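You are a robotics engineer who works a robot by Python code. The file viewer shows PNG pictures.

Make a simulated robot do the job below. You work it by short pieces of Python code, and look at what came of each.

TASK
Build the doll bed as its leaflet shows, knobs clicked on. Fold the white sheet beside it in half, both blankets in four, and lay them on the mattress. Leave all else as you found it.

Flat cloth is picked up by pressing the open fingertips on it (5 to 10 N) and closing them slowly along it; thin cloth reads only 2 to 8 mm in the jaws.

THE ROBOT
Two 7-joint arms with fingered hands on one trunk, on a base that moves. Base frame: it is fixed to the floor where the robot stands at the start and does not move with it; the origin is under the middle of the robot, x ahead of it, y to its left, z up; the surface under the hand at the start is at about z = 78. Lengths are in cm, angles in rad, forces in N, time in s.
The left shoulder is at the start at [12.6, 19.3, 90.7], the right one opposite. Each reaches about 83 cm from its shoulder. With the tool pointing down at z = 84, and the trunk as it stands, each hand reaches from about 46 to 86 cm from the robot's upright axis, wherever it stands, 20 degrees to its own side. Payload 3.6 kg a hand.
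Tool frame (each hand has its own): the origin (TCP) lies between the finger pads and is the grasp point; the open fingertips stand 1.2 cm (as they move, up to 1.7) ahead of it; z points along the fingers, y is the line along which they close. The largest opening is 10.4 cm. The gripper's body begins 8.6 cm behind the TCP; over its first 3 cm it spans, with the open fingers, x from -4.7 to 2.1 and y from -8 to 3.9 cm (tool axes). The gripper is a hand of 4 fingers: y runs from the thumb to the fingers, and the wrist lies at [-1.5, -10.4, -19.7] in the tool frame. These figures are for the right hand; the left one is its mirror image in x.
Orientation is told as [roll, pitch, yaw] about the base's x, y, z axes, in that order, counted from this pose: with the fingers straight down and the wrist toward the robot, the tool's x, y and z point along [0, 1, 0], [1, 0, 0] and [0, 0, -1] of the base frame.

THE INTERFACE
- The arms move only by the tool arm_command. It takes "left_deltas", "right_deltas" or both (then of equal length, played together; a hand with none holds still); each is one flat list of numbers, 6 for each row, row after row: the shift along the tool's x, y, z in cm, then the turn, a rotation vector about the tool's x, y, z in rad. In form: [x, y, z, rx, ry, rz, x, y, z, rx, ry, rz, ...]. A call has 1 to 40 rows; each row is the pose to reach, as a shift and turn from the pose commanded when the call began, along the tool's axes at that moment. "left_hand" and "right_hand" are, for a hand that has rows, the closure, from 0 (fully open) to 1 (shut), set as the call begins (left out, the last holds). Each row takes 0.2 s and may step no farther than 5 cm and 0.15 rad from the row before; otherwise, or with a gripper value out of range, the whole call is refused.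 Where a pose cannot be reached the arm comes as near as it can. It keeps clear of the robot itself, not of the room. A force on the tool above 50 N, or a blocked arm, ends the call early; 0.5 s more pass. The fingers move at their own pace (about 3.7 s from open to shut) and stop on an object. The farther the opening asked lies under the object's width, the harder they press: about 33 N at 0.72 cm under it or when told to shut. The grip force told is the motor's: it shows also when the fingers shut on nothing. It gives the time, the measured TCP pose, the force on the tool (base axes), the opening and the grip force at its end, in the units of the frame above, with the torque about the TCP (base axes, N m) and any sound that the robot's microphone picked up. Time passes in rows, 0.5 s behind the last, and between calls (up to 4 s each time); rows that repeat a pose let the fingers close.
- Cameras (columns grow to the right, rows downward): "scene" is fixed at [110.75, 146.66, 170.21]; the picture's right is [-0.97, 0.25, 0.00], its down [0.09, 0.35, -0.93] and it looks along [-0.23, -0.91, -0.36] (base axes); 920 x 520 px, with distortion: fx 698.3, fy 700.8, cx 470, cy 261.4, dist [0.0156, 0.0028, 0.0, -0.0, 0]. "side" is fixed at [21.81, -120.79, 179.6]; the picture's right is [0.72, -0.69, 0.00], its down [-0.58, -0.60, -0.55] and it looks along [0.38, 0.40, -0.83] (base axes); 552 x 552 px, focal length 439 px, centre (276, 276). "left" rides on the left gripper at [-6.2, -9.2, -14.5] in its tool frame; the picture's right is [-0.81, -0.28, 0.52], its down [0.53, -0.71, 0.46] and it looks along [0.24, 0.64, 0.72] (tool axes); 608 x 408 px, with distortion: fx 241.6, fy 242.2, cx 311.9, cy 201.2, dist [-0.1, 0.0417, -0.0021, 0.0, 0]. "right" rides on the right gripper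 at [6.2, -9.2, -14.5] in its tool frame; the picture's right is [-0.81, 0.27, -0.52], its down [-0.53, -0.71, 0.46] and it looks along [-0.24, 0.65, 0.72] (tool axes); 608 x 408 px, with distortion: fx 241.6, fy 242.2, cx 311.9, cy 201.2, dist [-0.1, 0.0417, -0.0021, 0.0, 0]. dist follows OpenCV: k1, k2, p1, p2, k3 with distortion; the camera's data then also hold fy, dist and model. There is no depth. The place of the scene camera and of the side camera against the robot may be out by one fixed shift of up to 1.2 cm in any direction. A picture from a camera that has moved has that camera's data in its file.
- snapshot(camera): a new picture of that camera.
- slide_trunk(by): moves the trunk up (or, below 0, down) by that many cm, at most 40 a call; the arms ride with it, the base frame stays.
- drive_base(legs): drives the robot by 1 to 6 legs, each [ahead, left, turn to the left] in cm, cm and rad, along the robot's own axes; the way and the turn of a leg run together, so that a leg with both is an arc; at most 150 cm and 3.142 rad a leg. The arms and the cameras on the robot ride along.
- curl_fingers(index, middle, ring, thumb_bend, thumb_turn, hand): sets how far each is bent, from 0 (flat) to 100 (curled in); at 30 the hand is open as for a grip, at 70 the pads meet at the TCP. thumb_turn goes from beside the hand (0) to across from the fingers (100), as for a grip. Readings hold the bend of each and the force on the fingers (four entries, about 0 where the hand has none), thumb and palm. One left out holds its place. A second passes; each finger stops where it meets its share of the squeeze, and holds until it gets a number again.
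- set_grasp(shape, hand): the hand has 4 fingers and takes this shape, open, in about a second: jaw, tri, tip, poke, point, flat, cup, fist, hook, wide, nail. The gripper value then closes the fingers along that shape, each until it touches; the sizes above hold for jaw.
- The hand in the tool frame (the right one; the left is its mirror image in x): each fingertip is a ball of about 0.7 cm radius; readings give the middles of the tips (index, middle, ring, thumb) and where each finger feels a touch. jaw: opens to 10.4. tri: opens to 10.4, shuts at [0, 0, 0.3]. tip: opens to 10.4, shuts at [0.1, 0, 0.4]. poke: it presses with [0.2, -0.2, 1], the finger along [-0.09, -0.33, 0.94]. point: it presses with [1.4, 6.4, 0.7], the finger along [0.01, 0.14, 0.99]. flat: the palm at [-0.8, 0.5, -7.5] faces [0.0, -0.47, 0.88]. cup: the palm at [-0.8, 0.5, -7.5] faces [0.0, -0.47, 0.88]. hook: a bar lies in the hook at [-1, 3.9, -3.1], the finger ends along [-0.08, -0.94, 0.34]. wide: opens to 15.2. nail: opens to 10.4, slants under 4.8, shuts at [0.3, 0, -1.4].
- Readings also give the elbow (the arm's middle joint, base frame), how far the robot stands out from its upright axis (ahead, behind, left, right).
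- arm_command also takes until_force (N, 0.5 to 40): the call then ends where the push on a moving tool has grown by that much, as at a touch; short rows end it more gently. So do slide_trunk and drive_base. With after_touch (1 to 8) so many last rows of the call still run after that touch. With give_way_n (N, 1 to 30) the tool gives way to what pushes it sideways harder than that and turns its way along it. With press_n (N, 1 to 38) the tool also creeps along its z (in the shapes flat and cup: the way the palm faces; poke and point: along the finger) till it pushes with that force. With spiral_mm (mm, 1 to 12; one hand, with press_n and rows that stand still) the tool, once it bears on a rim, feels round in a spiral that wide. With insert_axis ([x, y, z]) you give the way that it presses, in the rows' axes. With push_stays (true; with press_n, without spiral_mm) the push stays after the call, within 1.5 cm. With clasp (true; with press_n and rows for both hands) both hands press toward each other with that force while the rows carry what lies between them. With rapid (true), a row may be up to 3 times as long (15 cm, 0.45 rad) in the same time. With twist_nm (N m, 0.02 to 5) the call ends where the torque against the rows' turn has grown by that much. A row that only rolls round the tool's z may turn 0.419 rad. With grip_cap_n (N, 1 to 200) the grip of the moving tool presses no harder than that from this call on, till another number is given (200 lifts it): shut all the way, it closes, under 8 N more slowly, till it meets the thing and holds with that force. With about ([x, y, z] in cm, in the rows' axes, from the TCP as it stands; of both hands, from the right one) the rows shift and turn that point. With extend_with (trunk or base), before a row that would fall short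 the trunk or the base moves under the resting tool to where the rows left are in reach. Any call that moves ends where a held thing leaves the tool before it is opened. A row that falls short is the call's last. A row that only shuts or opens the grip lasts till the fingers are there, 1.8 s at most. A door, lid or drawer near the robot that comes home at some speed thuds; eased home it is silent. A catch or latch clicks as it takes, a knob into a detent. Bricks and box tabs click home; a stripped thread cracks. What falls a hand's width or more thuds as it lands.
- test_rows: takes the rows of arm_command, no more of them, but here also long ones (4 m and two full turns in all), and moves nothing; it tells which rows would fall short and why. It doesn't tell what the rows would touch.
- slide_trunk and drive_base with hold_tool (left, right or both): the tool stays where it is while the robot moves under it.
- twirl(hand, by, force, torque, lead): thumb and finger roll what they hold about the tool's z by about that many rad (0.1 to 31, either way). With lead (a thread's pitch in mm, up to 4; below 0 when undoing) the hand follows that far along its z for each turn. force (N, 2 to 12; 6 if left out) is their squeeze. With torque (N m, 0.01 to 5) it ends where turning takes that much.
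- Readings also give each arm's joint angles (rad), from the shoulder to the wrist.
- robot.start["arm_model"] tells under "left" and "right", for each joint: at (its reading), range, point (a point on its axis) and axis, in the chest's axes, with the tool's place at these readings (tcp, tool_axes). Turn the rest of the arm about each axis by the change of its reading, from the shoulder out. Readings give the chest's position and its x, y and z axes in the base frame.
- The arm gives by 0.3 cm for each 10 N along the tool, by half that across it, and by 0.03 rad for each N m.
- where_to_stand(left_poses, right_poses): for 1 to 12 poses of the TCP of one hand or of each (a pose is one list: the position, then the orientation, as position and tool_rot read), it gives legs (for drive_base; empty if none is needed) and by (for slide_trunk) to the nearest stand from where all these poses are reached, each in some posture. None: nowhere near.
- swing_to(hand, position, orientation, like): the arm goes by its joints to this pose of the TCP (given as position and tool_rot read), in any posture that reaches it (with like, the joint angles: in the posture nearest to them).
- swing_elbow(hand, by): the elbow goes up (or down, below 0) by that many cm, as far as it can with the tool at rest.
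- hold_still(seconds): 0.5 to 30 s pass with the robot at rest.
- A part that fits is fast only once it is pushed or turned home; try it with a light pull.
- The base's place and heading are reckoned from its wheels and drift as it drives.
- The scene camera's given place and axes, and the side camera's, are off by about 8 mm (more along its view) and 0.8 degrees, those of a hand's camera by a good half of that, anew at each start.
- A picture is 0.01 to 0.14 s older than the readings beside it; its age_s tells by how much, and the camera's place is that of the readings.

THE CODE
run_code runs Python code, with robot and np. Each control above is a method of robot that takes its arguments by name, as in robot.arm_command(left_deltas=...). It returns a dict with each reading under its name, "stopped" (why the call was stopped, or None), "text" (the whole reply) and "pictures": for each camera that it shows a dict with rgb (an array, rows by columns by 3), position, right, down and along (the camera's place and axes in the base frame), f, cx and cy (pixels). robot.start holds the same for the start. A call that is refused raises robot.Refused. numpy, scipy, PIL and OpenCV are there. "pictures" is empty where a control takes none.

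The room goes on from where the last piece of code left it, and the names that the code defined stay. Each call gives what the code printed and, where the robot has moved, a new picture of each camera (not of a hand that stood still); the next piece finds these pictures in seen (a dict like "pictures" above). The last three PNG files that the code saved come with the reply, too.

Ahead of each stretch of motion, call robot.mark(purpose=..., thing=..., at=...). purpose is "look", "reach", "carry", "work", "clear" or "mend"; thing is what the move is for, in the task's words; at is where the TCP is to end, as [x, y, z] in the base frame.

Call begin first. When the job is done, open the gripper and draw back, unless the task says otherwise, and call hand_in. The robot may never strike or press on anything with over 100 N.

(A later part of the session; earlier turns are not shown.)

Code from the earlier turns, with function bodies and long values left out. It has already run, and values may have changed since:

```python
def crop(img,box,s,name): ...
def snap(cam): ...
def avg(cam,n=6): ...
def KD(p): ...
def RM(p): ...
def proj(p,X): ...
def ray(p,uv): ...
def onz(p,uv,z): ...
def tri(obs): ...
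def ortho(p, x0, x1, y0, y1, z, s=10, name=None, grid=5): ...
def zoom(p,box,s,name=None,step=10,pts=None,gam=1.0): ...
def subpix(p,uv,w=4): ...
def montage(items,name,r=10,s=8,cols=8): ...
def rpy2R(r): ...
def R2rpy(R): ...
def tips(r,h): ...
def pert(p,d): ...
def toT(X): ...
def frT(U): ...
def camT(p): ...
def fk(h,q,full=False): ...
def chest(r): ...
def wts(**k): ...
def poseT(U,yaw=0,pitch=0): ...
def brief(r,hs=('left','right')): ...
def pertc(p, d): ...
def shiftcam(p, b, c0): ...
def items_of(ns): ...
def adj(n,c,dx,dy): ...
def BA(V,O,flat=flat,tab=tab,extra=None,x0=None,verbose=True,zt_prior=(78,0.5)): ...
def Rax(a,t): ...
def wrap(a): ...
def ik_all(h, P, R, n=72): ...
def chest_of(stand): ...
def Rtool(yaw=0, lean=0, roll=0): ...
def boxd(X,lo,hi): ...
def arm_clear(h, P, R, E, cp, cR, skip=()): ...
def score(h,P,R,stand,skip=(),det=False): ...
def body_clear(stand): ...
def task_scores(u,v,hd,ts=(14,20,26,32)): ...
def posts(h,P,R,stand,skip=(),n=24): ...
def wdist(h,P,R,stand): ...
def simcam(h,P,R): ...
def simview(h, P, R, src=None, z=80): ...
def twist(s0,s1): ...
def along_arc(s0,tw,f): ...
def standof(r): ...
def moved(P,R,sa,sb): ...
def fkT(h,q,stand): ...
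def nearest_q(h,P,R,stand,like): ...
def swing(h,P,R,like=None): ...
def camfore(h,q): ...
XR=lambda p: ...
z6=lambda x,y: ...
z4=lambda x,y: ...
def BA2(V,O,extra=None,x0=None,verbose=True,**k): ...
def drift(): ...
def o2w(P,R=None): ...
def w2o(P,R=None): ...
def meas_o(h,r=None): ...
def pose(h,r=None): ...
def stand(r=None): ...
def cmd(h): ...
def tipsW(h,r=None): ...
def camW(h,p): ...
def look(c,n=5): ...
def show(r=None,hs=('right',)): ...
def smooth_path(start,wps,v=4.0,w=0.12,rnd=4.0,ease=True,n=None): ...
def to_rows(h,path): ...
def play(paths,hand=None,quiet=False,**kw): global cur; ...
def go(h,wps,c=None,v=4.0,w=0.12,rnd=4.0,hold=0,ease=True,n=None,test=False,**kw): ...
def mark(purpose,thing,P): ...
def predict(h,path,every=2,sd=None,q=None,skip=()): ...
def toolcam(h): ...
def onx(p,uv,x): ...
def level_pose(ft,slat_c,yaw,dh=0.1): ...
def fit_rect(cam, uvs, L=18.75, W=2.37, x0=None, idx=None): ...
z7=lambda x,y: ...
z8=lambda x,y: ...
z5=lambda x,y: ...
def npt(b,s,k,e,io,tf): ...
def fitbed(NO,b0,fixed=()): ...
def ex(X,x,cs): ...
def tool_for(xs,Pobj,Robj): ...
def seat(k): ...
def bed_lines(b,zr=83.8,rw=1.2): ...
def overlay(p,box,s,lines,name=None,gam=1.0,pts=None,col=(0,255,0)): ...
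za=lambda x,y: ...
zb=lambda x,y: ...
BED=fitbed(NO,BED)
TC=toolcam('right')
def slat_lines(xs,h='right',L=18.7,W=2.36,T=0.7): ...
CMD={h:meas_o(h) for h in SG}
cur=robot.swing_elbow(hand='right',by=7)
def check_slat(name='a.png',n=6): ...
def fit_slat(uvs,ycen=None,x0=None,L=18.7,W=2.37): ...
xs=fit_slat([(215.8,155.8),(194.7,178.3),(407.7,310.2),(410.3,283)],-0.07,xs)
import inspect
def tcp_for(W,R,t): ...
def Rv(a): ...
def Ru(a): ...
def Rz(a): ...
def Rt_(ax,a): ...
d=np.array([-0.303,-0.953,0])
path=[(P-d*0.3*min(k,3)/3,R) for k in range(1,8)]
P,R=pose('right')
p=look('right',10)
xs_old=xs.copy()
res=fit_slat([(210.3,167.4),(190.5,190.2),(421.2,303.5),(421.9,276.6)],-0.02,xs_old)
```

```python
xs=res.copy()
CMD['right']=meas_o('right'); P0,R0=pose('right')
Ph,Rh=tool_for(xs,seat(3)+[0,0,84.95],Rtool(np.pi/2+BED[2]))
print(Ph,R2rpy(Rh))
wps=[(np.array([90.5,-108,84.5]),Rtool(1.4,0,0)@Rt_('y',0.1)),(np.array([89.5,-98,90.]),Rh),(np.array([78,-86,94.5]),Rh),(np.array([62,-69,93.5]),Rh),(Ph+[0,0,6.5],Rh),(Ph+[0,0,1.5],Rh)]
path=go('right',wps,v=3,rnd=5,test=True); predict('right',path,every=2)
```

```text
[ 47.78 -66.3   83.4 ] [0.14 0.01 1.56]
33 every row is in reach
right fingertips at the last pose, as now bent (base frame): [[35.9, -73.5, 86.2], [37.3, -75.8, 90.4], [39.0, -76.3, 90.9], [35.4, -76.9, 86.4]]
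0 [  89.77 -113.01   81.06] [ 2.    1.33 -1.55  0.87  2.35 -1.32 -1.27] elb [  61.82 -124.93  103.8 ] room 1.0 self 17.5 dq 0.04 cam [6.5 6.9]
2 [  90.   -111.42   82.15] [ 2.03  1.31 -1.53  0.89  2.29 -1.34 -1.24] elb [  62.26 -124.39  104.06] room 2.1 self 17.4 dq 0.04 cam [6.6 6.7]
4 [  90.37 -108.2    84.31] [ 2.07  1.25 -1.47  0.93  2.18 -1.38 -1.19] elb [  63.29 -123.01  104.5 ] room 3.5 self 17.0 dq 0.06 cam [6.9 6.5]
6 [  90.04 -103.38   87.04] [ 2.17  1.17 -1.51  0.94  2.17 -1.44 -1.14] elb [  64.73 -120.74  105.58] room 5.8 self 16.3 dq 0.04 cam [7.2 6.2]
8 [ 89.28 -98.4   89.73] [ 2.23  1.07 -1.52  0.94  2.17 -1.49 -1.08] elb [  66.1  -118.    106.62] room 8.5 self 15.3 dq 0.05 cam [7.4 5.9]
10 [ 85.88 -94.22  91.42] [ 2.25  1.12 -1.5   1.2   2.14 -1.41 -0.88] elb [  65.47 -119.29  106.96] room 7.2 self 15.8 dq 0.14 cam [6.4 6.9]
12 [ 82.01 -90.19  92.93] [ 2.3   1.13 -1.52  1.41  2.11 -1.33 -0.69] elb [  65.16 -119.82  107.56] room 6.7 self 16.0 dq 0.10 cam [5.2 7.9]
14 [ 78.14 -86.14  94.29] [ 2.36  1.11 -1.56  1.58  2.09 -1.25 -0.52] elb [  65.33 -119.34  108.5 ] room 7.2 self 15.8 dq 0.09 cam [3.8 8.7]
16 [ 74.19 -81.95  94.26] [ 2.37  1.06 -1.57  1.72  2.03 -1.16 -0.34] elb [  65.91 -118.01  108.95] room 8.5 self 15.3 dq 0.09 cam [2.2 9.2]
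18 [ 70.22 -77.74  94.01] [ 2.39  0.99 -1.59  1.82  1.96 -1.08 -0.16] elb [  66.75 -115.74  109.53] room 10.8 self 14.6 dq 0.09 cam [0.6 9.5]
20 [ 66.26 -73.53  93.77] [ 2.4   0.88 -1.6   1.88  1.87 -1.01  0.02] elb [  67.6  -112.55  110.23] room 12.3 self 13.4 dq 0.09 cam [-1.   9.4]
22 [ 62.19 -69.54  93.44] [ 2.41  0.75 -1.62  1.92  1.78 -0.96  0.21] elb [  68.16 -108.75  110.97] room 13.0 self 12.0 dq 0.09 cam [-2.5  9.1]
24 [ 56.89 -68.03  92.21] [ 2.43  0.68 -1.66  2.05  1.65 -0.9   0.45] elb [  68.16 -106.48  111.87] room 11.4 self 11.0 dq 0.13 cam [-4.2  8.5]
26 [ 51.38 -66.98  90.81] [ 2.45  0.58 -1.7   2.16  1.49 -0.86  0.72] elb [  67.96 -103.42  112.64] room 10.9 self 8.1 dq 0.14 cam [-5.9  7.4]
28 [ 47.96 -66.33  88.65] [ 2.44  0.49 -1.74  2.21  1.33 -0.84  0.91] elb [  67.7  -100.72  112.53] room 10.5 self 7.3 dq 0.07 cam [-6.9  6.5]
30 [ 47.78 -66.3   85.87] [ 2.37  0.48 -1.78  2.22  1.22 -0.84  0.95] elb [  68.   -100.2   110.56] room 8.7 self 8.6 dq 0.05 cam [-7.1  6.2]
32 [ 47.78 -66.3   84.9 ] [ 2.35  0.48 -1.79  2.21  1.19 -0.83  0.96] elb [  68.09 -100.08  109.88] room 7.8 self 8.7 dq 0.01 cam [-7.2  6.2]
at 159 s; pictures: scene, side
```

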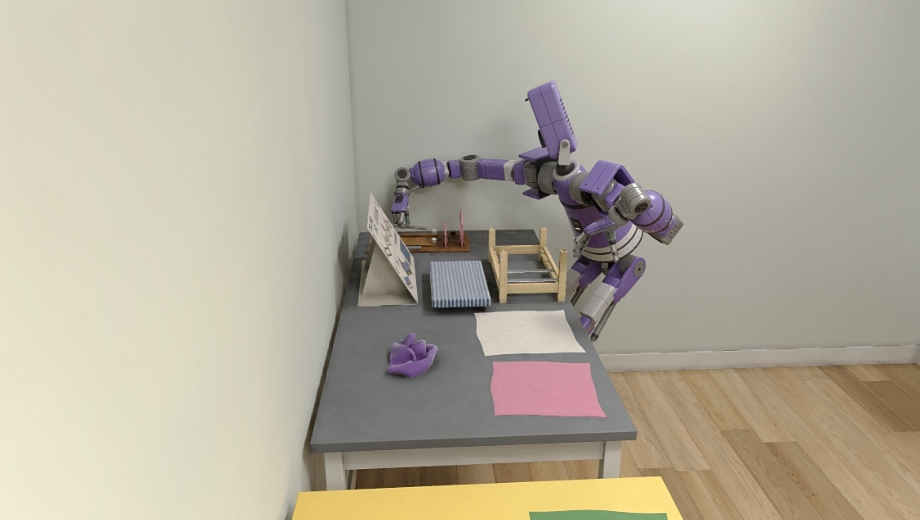

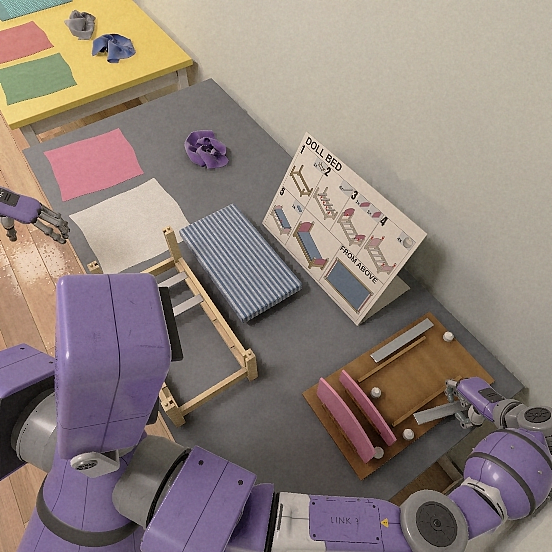

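```python
mark('carry','slat 3',Ph)
r=go('right',wps,v=3,rnd=5)
CMD['right']=meas_o('right')
r=go('right',[(Ph,Rh)],v=0.6)
check_slat()
```

```text
t 166.2 stopped: None | trunk 14.8
 right P [ 47.84 -66.15  84.9 ] rpy [0.143 0.003 1.56 ] F [ 0.23 -0.16  0.4 ] Tq [-0.03  0.04  0.  ] w 1.95 g 5.0 ff [5.9, 0.0, 0.0, 0.0, 5.8, 0.0]
   q [ 2.36  0.48 -1.8   2.22  1.19 -0.82  0.96] elb [  67.83 -100.06  110.2 ] camfore [-7.2  6.2]
  > right_touch: [[0.1, 1.24, -1.24], -, -, [0.24, -1.14, -1.34]]
  > right joints allow a turn about the tool's z of: [2.269, -3.491]
  > stops so far: 1
t 167.3 stopped: None | trunk 14.8
 right P [ 47.88 -66.26  83.44] rpy [0.143 0.003 1.56 ] F [ 0.31 -0.05  0.1 ] Tq [-0.02  0.05  0.03] w 1.95 g 4.9 ff [5.9, 0.0, 0.0, 0.0, 5.7, 0.0]
   q [ 2.33  0.49 -1.82  2.22  1.13 -0.81  0.98] elb [  68.03 -100.03  109.1 ] camfore [-7.2  6.1]
  > right_touch: [[0.11, 1.17, -1.18], -, -, [0.22, -1.21, -1.41]]
  > right joints allow a turn about the tool's z of: [2.269, -3.491]
  > stops so far: 1
slat top corners [[ 38.43 -64.99  84.99]
 [ 38.41 -67.35  84.99]
 [ 57.11 -67.45  84.99]
 [ 57.13 -65.09  85.  ]]
at 167 s; pictures: scene, right, side, a.png
```

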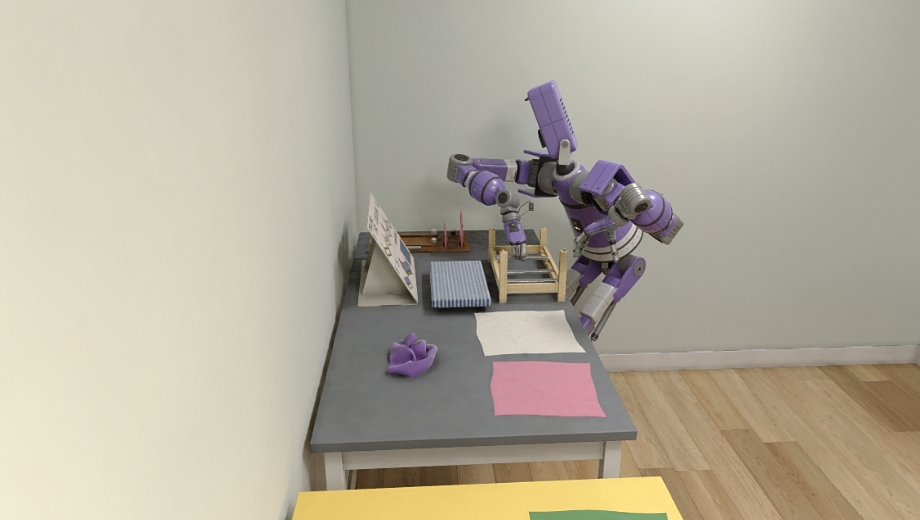

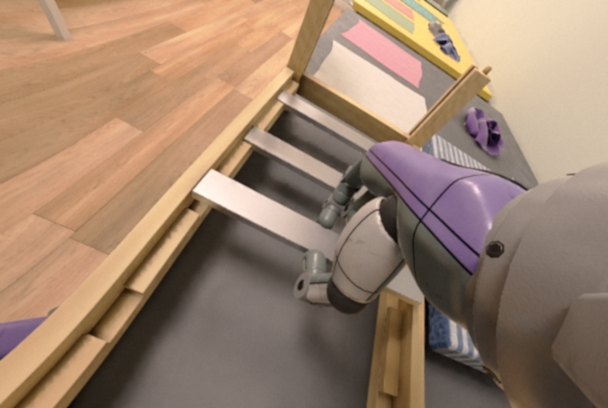

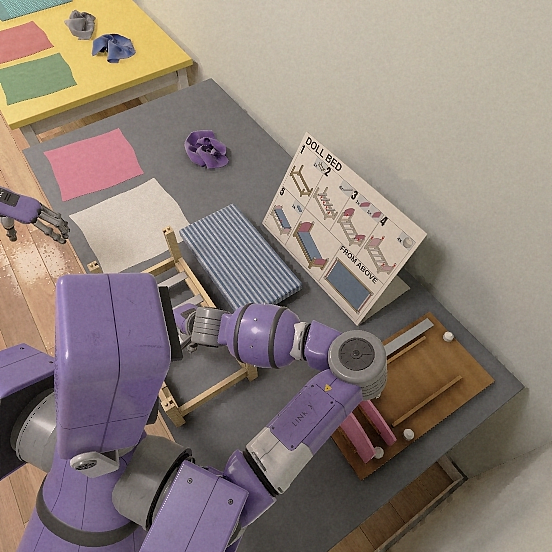

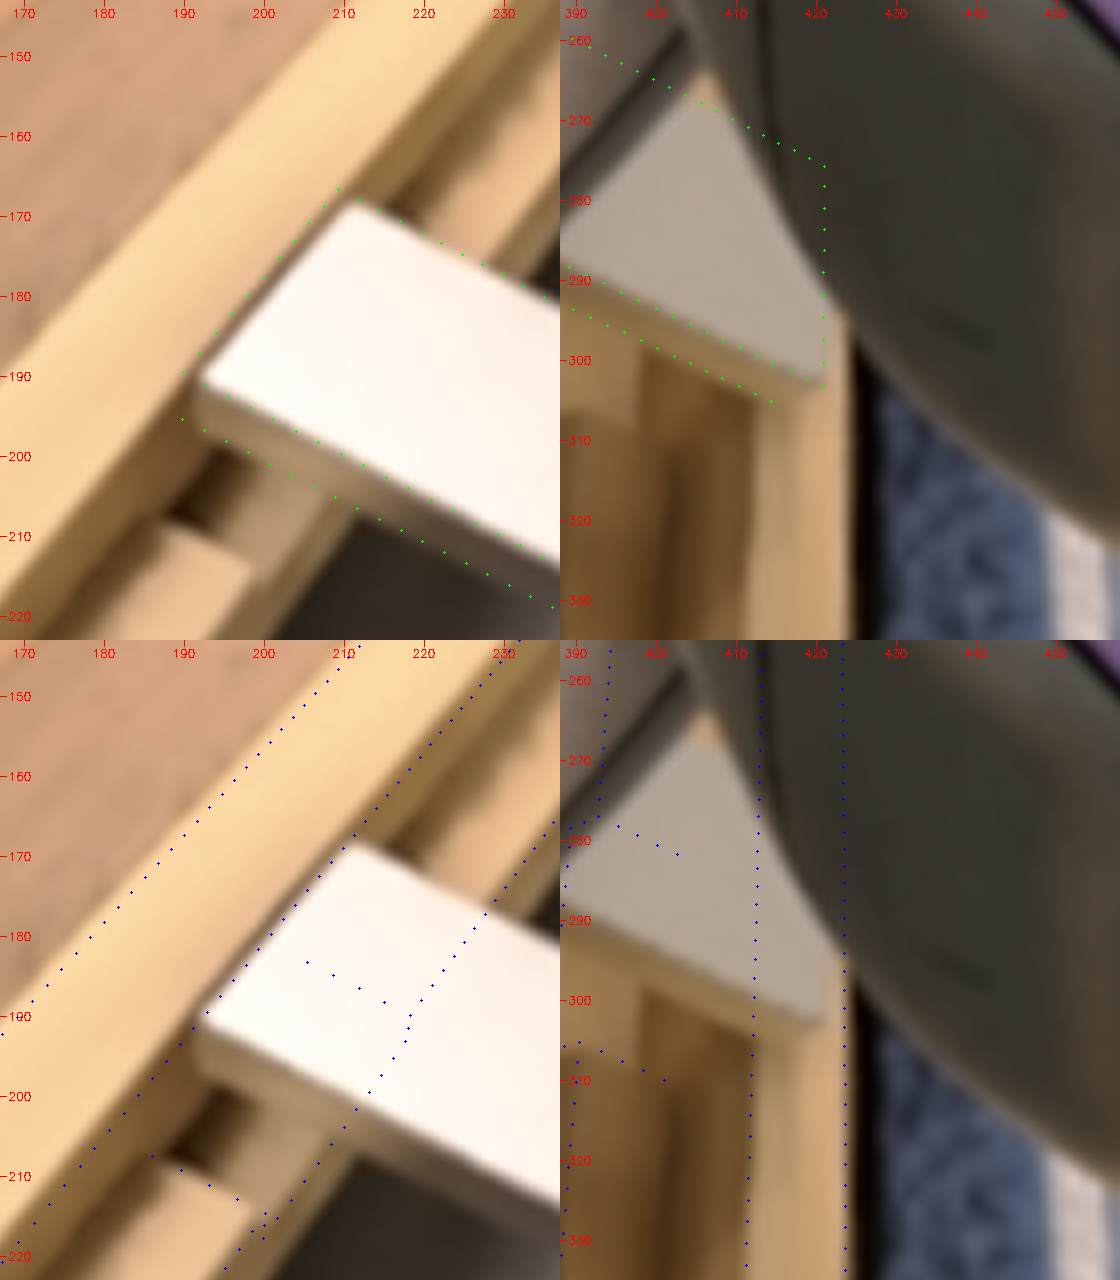

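```python
CMD['right']=meas_o('right'); P,R=pose('right')
R2=Rz(0.003)@R
r=go('right',[(P+[-0.16,-0.06,-0.15],R2),(P+[-0.16,-0.06,-2.4],R2)],v=0.2,rnd=0.05,ease=False,until_force=1.5)
check_slat()
```

```text
t 170.4 stopped: stopped in row 13 (right hand): the force on the tool changed by as much as was asked; the commanded pose now lies on the row's line, as far along as the tool got | trunk 14.8
 right P [ 47.67 -66.36  81.43] rpy [0.143 0.004 1.567] F [0.34 0.36 1.3 ] Tq [-0.07  0.01 -0.01] w 1.95 g 4.7 ff [5.6, 0.0, 0.0, 0.1, 5.3, 0.0]
   q [ 2.27  0.48 -1.84  2.21  1.06 -0.81  0.99] elb [ 68.1  -99.81 107.5 ] camfore [-7.3  6.1]
  > right_touch: [[0.32, 1.25, -1.4], -, -, [0.13, -1.21, -1.53]]
  > right joints allow a turn about the tool's z of: [2.793, -0.349]
  > stops so far: 1
  > stopped in row 13 (right hand): the force on the tool changed by as much as was asked; the commanded pose now lies on the row's line, as far along as the tool got
slat top corners [[ 38.21 -65.15  82.98]
 [ 38.22 -67.51  82.98]
 [ 56.92 -67.48  82.98]
 [ 56.91 -65.12  82.99]]
at 170 s; pictures: scene, right, side, a.png
```

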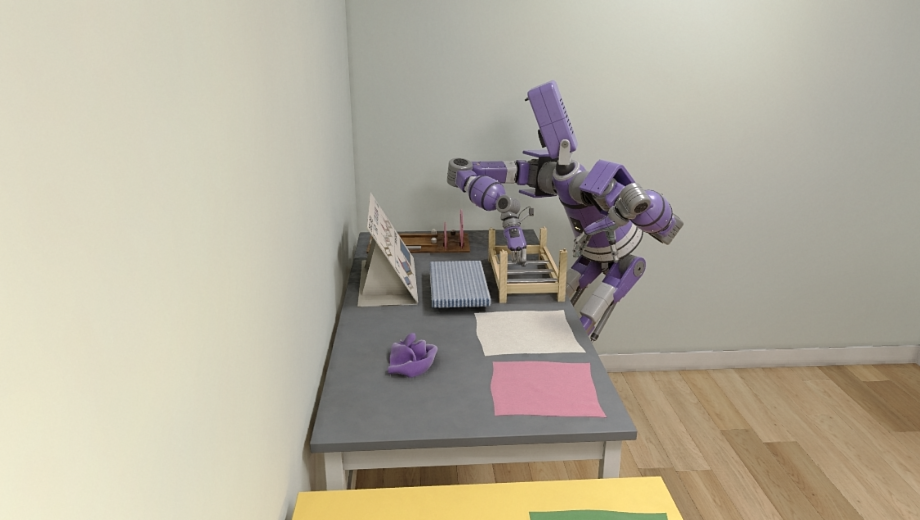

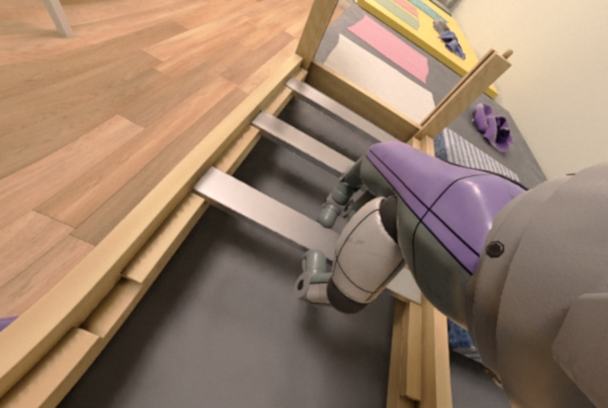

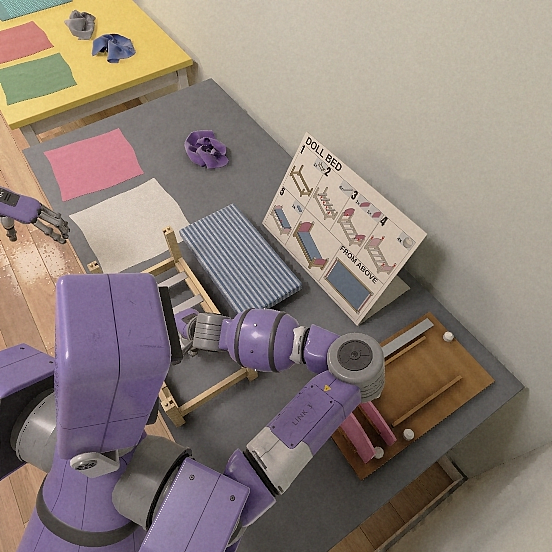

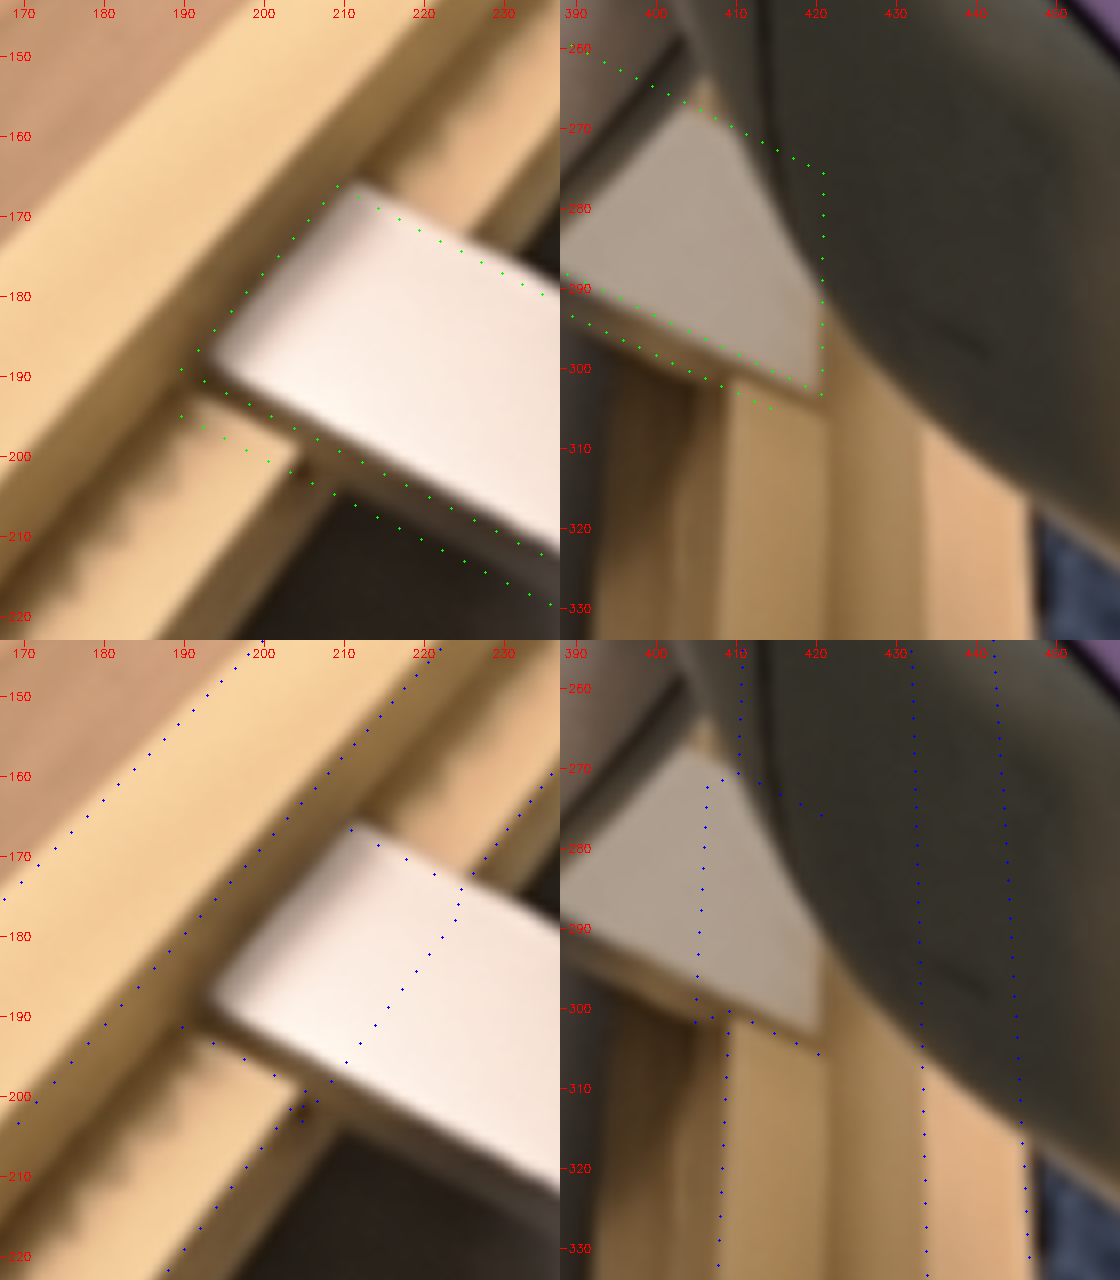

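```python
CMD['right']=meas_o('right'); P0,R0=pose('right')
tc=np.array([0.1,-0.07,-1.38])
for ln in (0.25,0.32,0.4):
    Rg=Rtool(np.pi/2-0.016,ln,0)
    G=tcp_for((99.4,-94.2,79.55),Rg,tc)
    wps=[(P0+[0,0,8],R0),(np.array([62,-70,95.]),R0),(np.array([78,-86,95.]),Rtool(np.pi/2,0.05,0)),(np.array([92,-94.2,88.]),Rg),(G+[0,0,4],Rg),(G,Rg)]
    path=go('right',wps,v=4,rnd=5,test=True); print(ln); predict('right',path,every=3)
```

```text
25 every row is in reach
right fingertips at the last pose, as now bent (base frame): [[81.9, -109.8, 79.6], [81.6, -111.8, 84.1], [82.9, -112.3, 85.3], [81.2, -113.3, 79.7]]
0.25
0 [ 47.67 -66.36  81.85] [ 2.28  0.47 -1.83  2.21  1.07 -0.81  0.99] elb [ 68.24 -99.75 107.72] room 4.8 self 8.5 dq 0.01 cam [-7.3  6. ]
3 [ 47.8  -66.39  88.09] [ 2.43  0.49 -1.75  2.22  1.31 -0.84  0.92] elb [  67.77 -100.63  112.17] room 10.1 self 7.6 dq 0.11 cam [-7.   6.4]
6 [ 56.77 -68.67  92.97] [ 2.43  0.7  -1.63  2.06  1.66 -0.92  0.44] elb [  68.15 -107.11  111.76] room 11.8 self 10.6 dq 0.17 cam [-4.1  8.5]
9 [ 65.98 -73.98  95.  ] [ 2.43  0.89 -1.6   1.93  1.84 -1.03  0.05] elb [  67.36 -113.04  110.97] room 13.0 self 13.6 dq 0.11 cam [-1.1  9.4]
12 [ 74.03 -82.03  95.  ] [ 2.49  1.1  -1.67  1.84  1.93 -1.08 -0.3 ] elb [  65.15 -119.16  110.45] room 7.3 self 15.7 dq 0.12 cam [1.5 9.4]
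15 [ 82.58 -88.68  92.71] [ 2.47  1.19 -1.73  1.64  1.96 -1.07 -0.66] elb [  63.9  -121.71  109.26] room 4.8 self 16.5 dq 0.12 cam [3.3 8.9]
18 [ 91.6  -93.78  88.13] [ 2.37  1.17 -1.78  1.34  2.05 -0.98 -1.05] elb [  64.5  -120.97  107.81] room 5.5 self 16.3 dq 0.13 cam [3.6 8.7]
21 [ 99.43 -94.14  81.83] [ 2.14  0.87 -1.7   0.68  2.28 -1.05 -1.47] elb [  68.04 -112.03  104.41] room 6.4 self 13.1 dq 0.22 cam [4.4 8.4]
24 [ 99.84 -94.13  78.24] [ 2.06  0.8  -1.68  0.55  2.34 -1.04 -1.57] elb [  68.25 -110.18  102.41] room 4.4 self 12.4 dq 0.01 cam [4.2 8.5]
25 every row is in reach
right fingertips at the last pose, as now bent (base frame): [[81.9, -109.8, 79.6], [81.3, -111.8, 84.1], [82.5, -112.2, 85.3], [81.2, -113.3, 79.7]]
0.32
0 [ 47.67 -66.36  81.85] [ 2.28  0.47 -1.83  2.21  1.07 -0.81  0.99] elb [ 68.24 -99.75 107.72] room 4.8 self 8.5 dq 0.01 cam [-7.3  6. ]
3 [ 47.81 -66.39  88.09] [ 2.43  0.49 -1.75  2.22  1.31 -0.84  0.92] elb [  67.77 -100.63  112.17] room 10.1 self 7.6 dq 0.11 cam [-7.   6.4]
6 [ 56.78 -68.67  92.97] [ 2.43  0.7  -1.63  2.06  1.66 -0.92  0.44] elb [  68.15 -107.12  111.76] room 11.8 self 10.6 dq 0.17 cam [-4.1  8.5]
9 [ 65.99 -73.99  95.  ] [ 2.43  0.89 -1.6   1.93  1.84 -1.03  0.05] elb [  67.35 -113.06  110.98] room 13.0 self 13.6 dq 0.11 cam [-1.1  9.4]
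12 [ 74.05 -82.05  95.  ] [ 2.49  1.1  -1.67  1.83  1.93 -1.08 -0.3 ] elb [  65.14 -119.18  110.46] room 7.3 self 15.7 dq 0.12 cam [1.5 9.4]
15 [ 82.6 -88.7  92.7] [ 2.47  1.2  -1.72  1.66  1.94 -1.06 -0.65] elb [  63.77 -121.95  109.14] room 4.5 self 16.6 dq 0.11 cam [3.1 8.9]
18 [ 91.64 -93.8   88.11] [ 2.34  1.21 -1.74  1.41  1.97 -0.92 -1.02] elb [  63.93 -121.96  107.4 ] room 4.5 self 16.7 dq 0.13 cam [3.1 8.9]
21 [ 99.51 -94.14  81.86] [ 2.12  0.94 -1.65  0.83  2.19 -0.96 -1.43] elb [  67.46 -114.23  104.17] room 6.5 self 13.9 dq 0.18 cam [3.6 8.7]
24 [ 99.93 -94.13  78.27] [ 2.03  0.89 -1.61  0.73  2.23 -0.93 -1.52] elb [  67.68 -112.86  102.3 ] room 4.4 self 13.4 dq 0.01 cam [3.3 8.9]
25 every row is in reach
right fingertips at the last pose, as now bent (base frame): [[81.9, -109.8, 79.6], [80.9, -111.7, 84.0], [82.0, -112.1, 85.4], [81.2, -113.3, 79.7]]
0.4
0 [ 47.67 -66.36  81.85] [ 2.28  0.47 -1.83  2.21  1.07 -0.81  0.99] elb [ 68.24 -99.75 107.72] room 4.8 self 8.5 dq 0.01 cam [-7.3  6. ]
3 [ 47.81 -66.39  88.09] [ 2.43  0.49 -1.75  2.22  1.31 -0.84  0.92] elb [  67.77 -100.64  112.18] room 10.1 self 7.6 dq 0.11 cam [-7.   6.4]
6 [ 56.79 -68.68  92.98] [ 2.43  0.7  -1.63  2.06  1.66 -0.92  0.44] elb [  68.15 -107.12  111.77] room 11.8 self 10.6 dq 0.17 cam [-4.1  8.5]
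9 [ 66.01 -74.01  95.  ] [ 2.43  0.89 -1.6   1.93  1.84 -1.03  0.05] elb [  67.35 -113.07  110.98] room 13.1 self 13.6 dq 0.11 cam [-1.1  9.4]
12 [ 74.07 -82.07  95.  ] [ 2.49  1.1  -1.67  1.83  1.93 -1.08 -0.3 ] elb [  65.13 -119.19  110.47] room 7.3 self 15.7 dq 0.12 cam [1.5 9.4]
15 [ 82.63 -88.71  92.68] [ 2.46  1.21 -1.71  1.69  1.91 -1.05 -0.64] elb [  63.61 -122.23  109.  ] room 4.3 self 16.7 dq 0.10 cam [3. 9.]
18 [ 91.68 -93.81  88.09] [ 2.31  1.25 -1.7   1.5   1.87 -0.86 -0.98] elb [  63.29 -122.98  106.87] room 3.5 self 17.0 dq 0.12 cam [2.5 9.1]
21 [ 99.61 -94.14  81.9 ] [ 2.08  1.   -1.59  0.96  2.09 -0.86 -1.39] elb [  66.8  -116.14  103.73] room 6.5 self 14.6 dq 0.16 cam [2.8 9. ]
24 [100.03 -94.13  78.32] [ 1.99  0.96 -1.55  0.88  2.13 -0.83 -1.48] elb [  67.02 -115.    101.93] room 4.5 self 14.2 dq 0.01 cam [2.4 9.1]
at 170 s; pictures: scene, side
```

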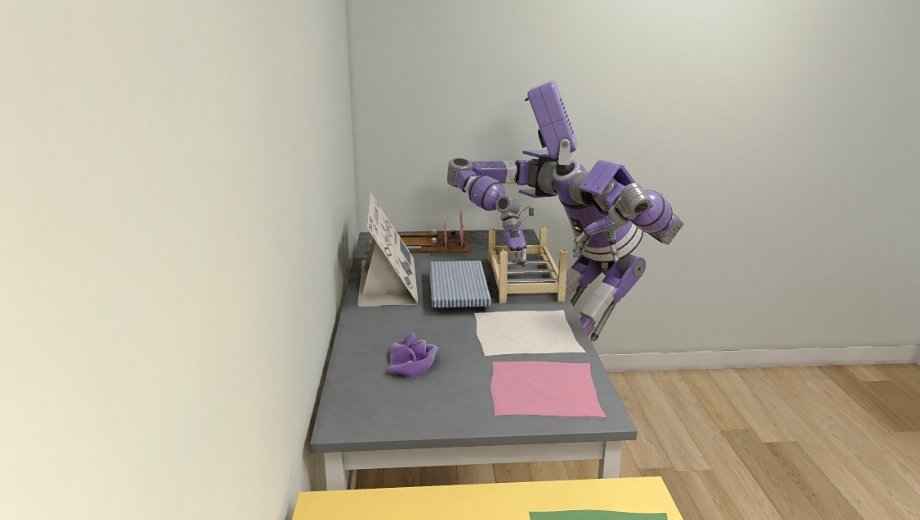

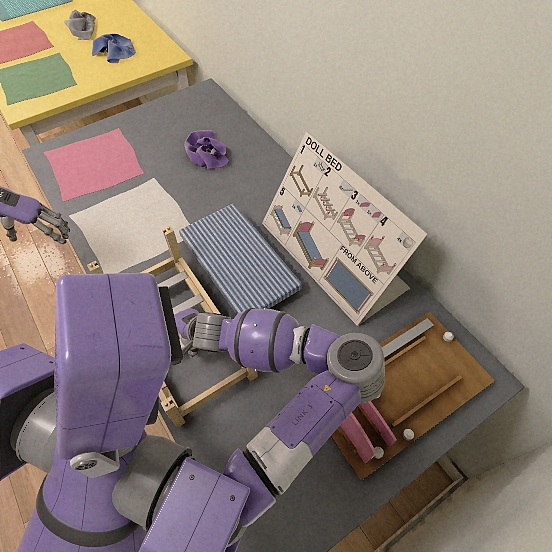

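```python
mark('clear','slat 3',P0+[0,0,4])
path=[(P0+[0,0,0.05],R0)]*3+[(P0+[0,0,0.6],R0),(P0+[0,0,2.0],R0),(P0+[0,0,4.5],R0)]
r=play({'right':path},{'right':0.69},quiet=True)
Rg=Rtool(np.pi/2-0.016,0.31,0)
G=tcp_for((99.4,-94.2,79.55),Rg,tc)
mark('reach','slat 4',G)
wps=[(P0+[0,0,8.5],R0),(np.array([62,-70,95.]),R0),(np.array([78,-86.5,95.]),Rtool(np.pi/2,0.05,0)),(np.array([92,-94.4,88.]),Rg),(G+[-0.3,0,4.5],Rg),(G+[0,0,2.6],Rg)]
r=go('right',wps,v=4,rnd=5)
print(tipsW('right'),cur['right_fingertips'])
p=look('right',6)
zoom(p,(200,130,420,350),4.5,'a.png',step=10)
ortho(p,82,106,-103,-88,79.57,40,'b.png',1)
```

```text
t 177.9 stopped: None | trunk 14.6
 right P [ 99.94 -94.11  80.95] rpy [-0.311 -0.002  1.555] F [ 0.13 -0.18  0.7 ] Tq [-0.02  0.03  0.03] w 3.15 g 0.2 ff [0.0, 0.0, 0.1, 0.0, 0.1, 0.0]
   q [ 2.06  0.9  -1.54  0.73  2.15 -1.01 -1.47] elb [  67.58 -112.59  103.  ] camfore [4.  8.6]
  > right joints allow a turn about the tool's z of: [0.524, -0.175]
  > stops so far: 1
[[ 99.32 -91.78  82.24]
 [ 99.36 -94.45  85.64]
 [100.62 -94.83  87.07]
 [ 99.21 -96.49  82.3 ]] [[0.23, 2.32, -1.42], [-0.89, -0.34, -4.64], [-2.53, -0.7, -5.62], [0.25, -2.39, -1.5]]
at 178 s; pictures: scene, right, side, a.png, b.png
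```

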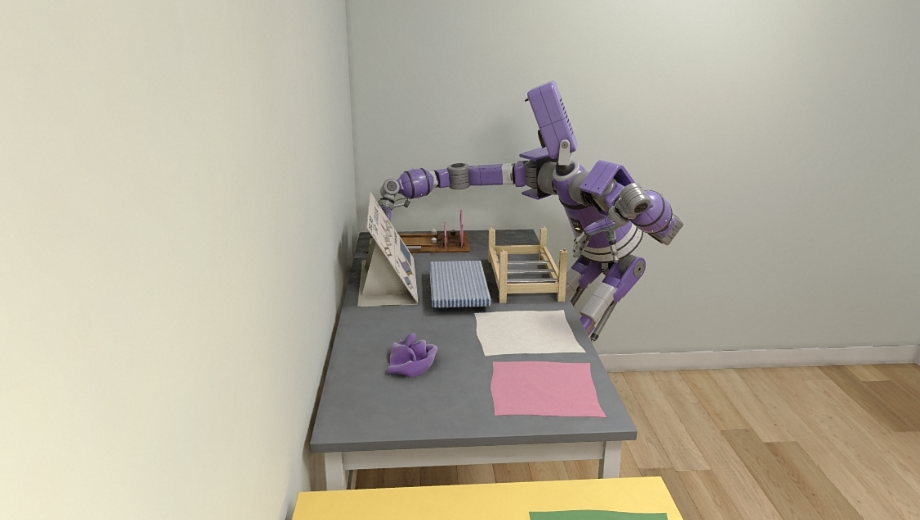

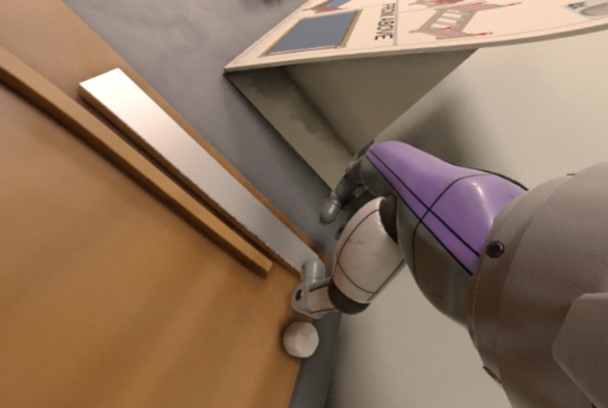

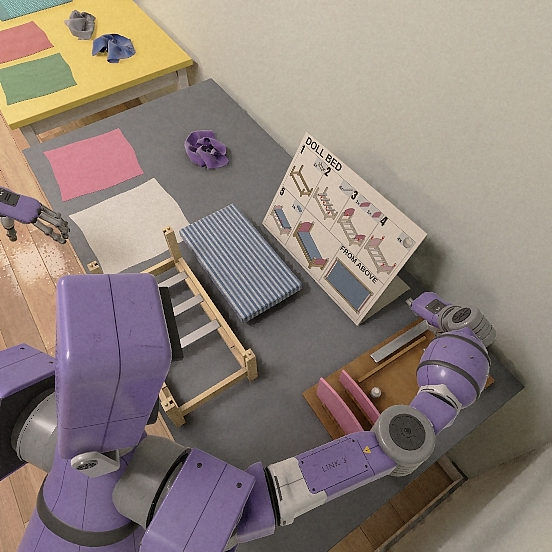

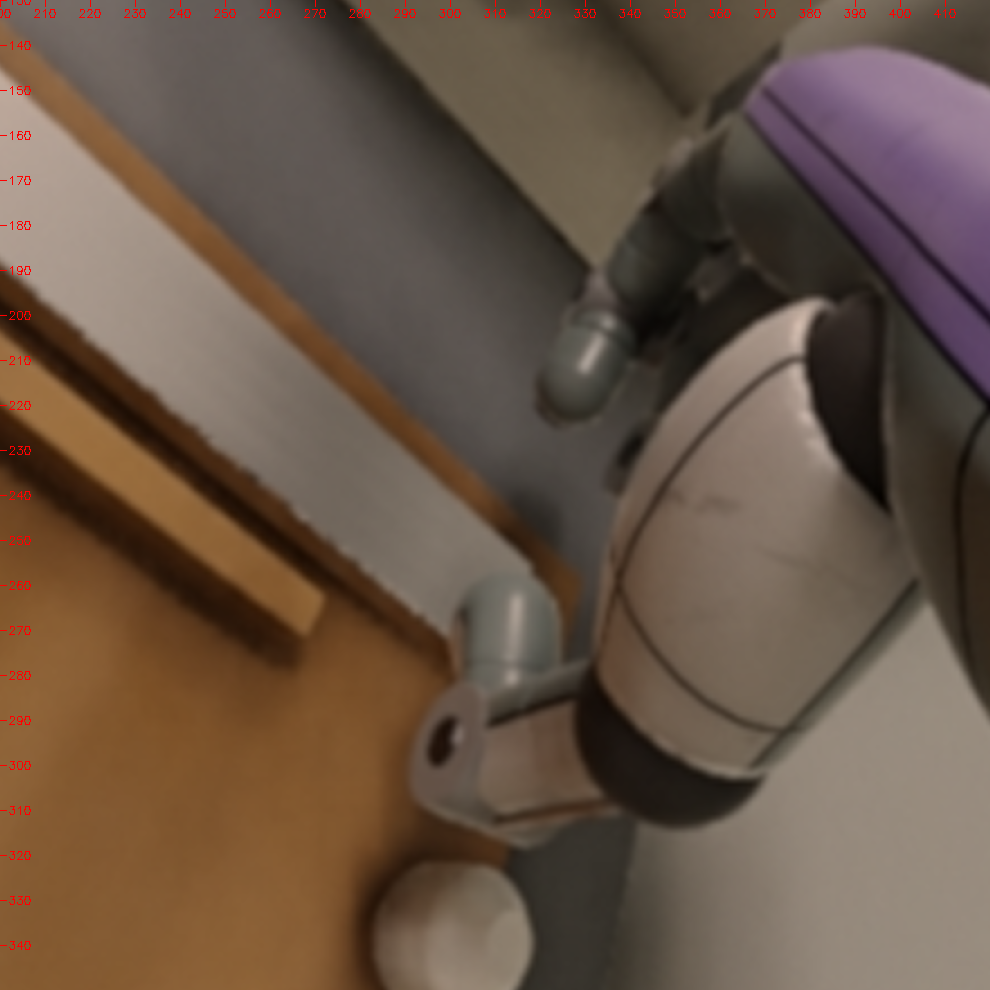

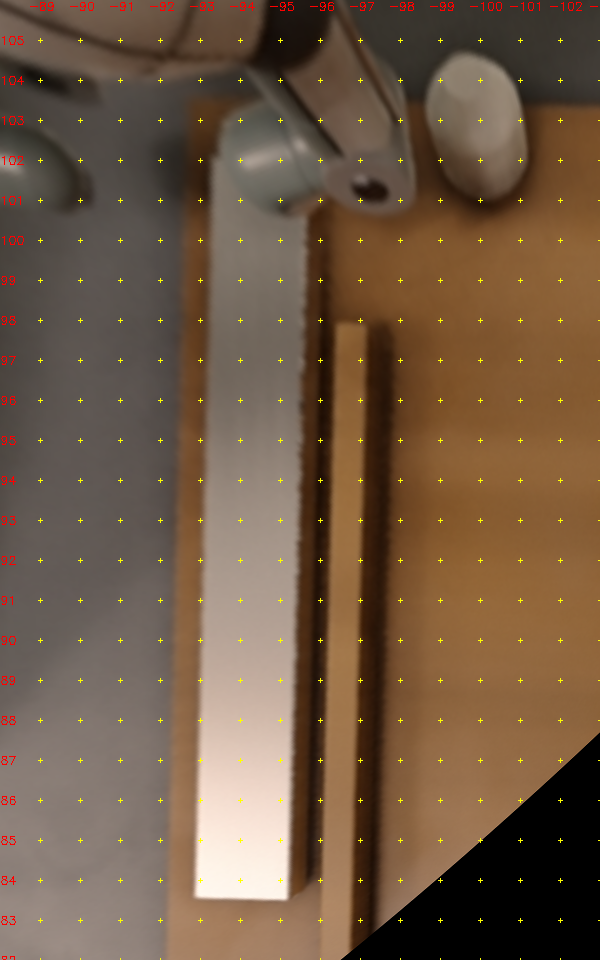

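```python
CMD['right']=meas_o('right')
Rg=Rtool(np.pi/2-0.023,0.31,0)
tc=np.array([0.24,-0.035,-1.46])
G=tcp_for((99.4,-94.44,79.55),Rg,tc)
r=go('right',[(G+[0,0,1.6],Rg)],v=0.6,ease=False,quiet=True)
r=go('right',[(G+[0,0,-0.35],Rg)],v=0.3,ease=False,until_force=3)
T=tipsW('right'); print(T)
if T[0][2]<79.75 and T[3][2]<79.8:
    P,R=cmd('right')
    r=play({'right':[(P,R)]*7},{'right':1.0},press_n=3,grip_cap_n=9)
    print(tipsW('right'))
    CMD['right']=meas_o('right'); P,R=pose('right')
    mark('carry','slat 4',P+[0,0,3])
    r=go('right',[(P+[-0.3,0,3.0],R)],v=0.6)
p=look('right',6)
zoom(p,(100,20,420,350),3.2,'a.png',step=10)
```

```text
t 180.7 stopped: stopped in row 7 (right hand): the force on the tool changed by as much as was asked; the commanded pose now lies on the row's line, as far along as the tool got | trunk 14.6
 right P [100.07 -94.44  78.32] rpy [-0.312 -0.01   1.546] F [0.15 0.33 1.  ] Tq [-0.    0.02  0.01] w 3.18 g 0.1 ff [0.9, 0.1, 0.0, 0.0, 0.0, 0.0]
   q [ 2.    0.88 -1.5   0.68  2.16 -0.98 -1.52] elb [  67.5 -112.2  101.6] camfore [3.7 8.7]
  > right_touch: [[0.6, 1.87, -0.62], -, -, -]
  > right joints allow a turn about the tool's z of: [0.524, -0.175]
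  > stops so far: 1
  > stopped in row 7 (right hand): the force on the tool changed by as much as was asked; the commanded pose now lies on the row's line, as far along as the tool got
[[ 99.47 -92.12  79.62]
 [ 99.48 -94.82  83.01]
 [100.73 -95.22  84.44]
 [ 99.49 -96.82  79.68]]
t 183.5 stopped: None | trunk 14.6
 right P [100.09 -94.46  78.34] rpy [-0.312 -0.01   1.546] F [ 1.02 -0.02  2.5 ] Tq [0.   0.03 0.02] w 1.92 g 8.8 ff [10.5, 0.0, 0.0, 0.0, 9.2, 0.1]
   q [ 1.99  0.88 -1.5   0.68  2.16 -0.98 -1.52] elb [  67.5 -112.2  101.6] camfore [3.7 8.7]
  > left_mean force: [0.15, 0.16, 0.11]
  > right_mean force: [0.27, -0.31, 3.42]
  > right_touch: [[0.14, 1.25, -0.91], -, -, [0.08, -1.2, -1.06]]
  > right joints allow a turn about the tool's z of: [0.524, -0.175]
  > stops so far: 1
[[ 99.39 -92.79  79.56]
 [ 99.1  -94.84  84.13]
 [100.45 -95.08  85.3 ]
 [ 99.39 -96.2   79.72]]
t 185.2 stopped: None | trunk 14.6
 right P [ 99.85 -94.46  81.19] rpy [-0.312 -0.009  1.546] F [ 0.03 -0.2   0.3 ] Tq [0.01 0.01 0.02] w 1.80 g 4.4 ff [3.9, 0.0, 0.1, 0.0, 4.1, 0.0]
   q [ 2.05  0.92 -1.5   0.75  2.11 -1.01 -1.45] elb [  67.38 -113.23  102.9 ] camfore [4.1 8.5]
  > right_touch: [[0.19, 1.15, -1.01], -, -, [0.17, -1.28, -0.9]]
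  > right joints allow a turn about the tool's z of: [0.524, -0.175]
  > stops so far: 1
at 185 s; pictures: scene, right, side, a.png
```

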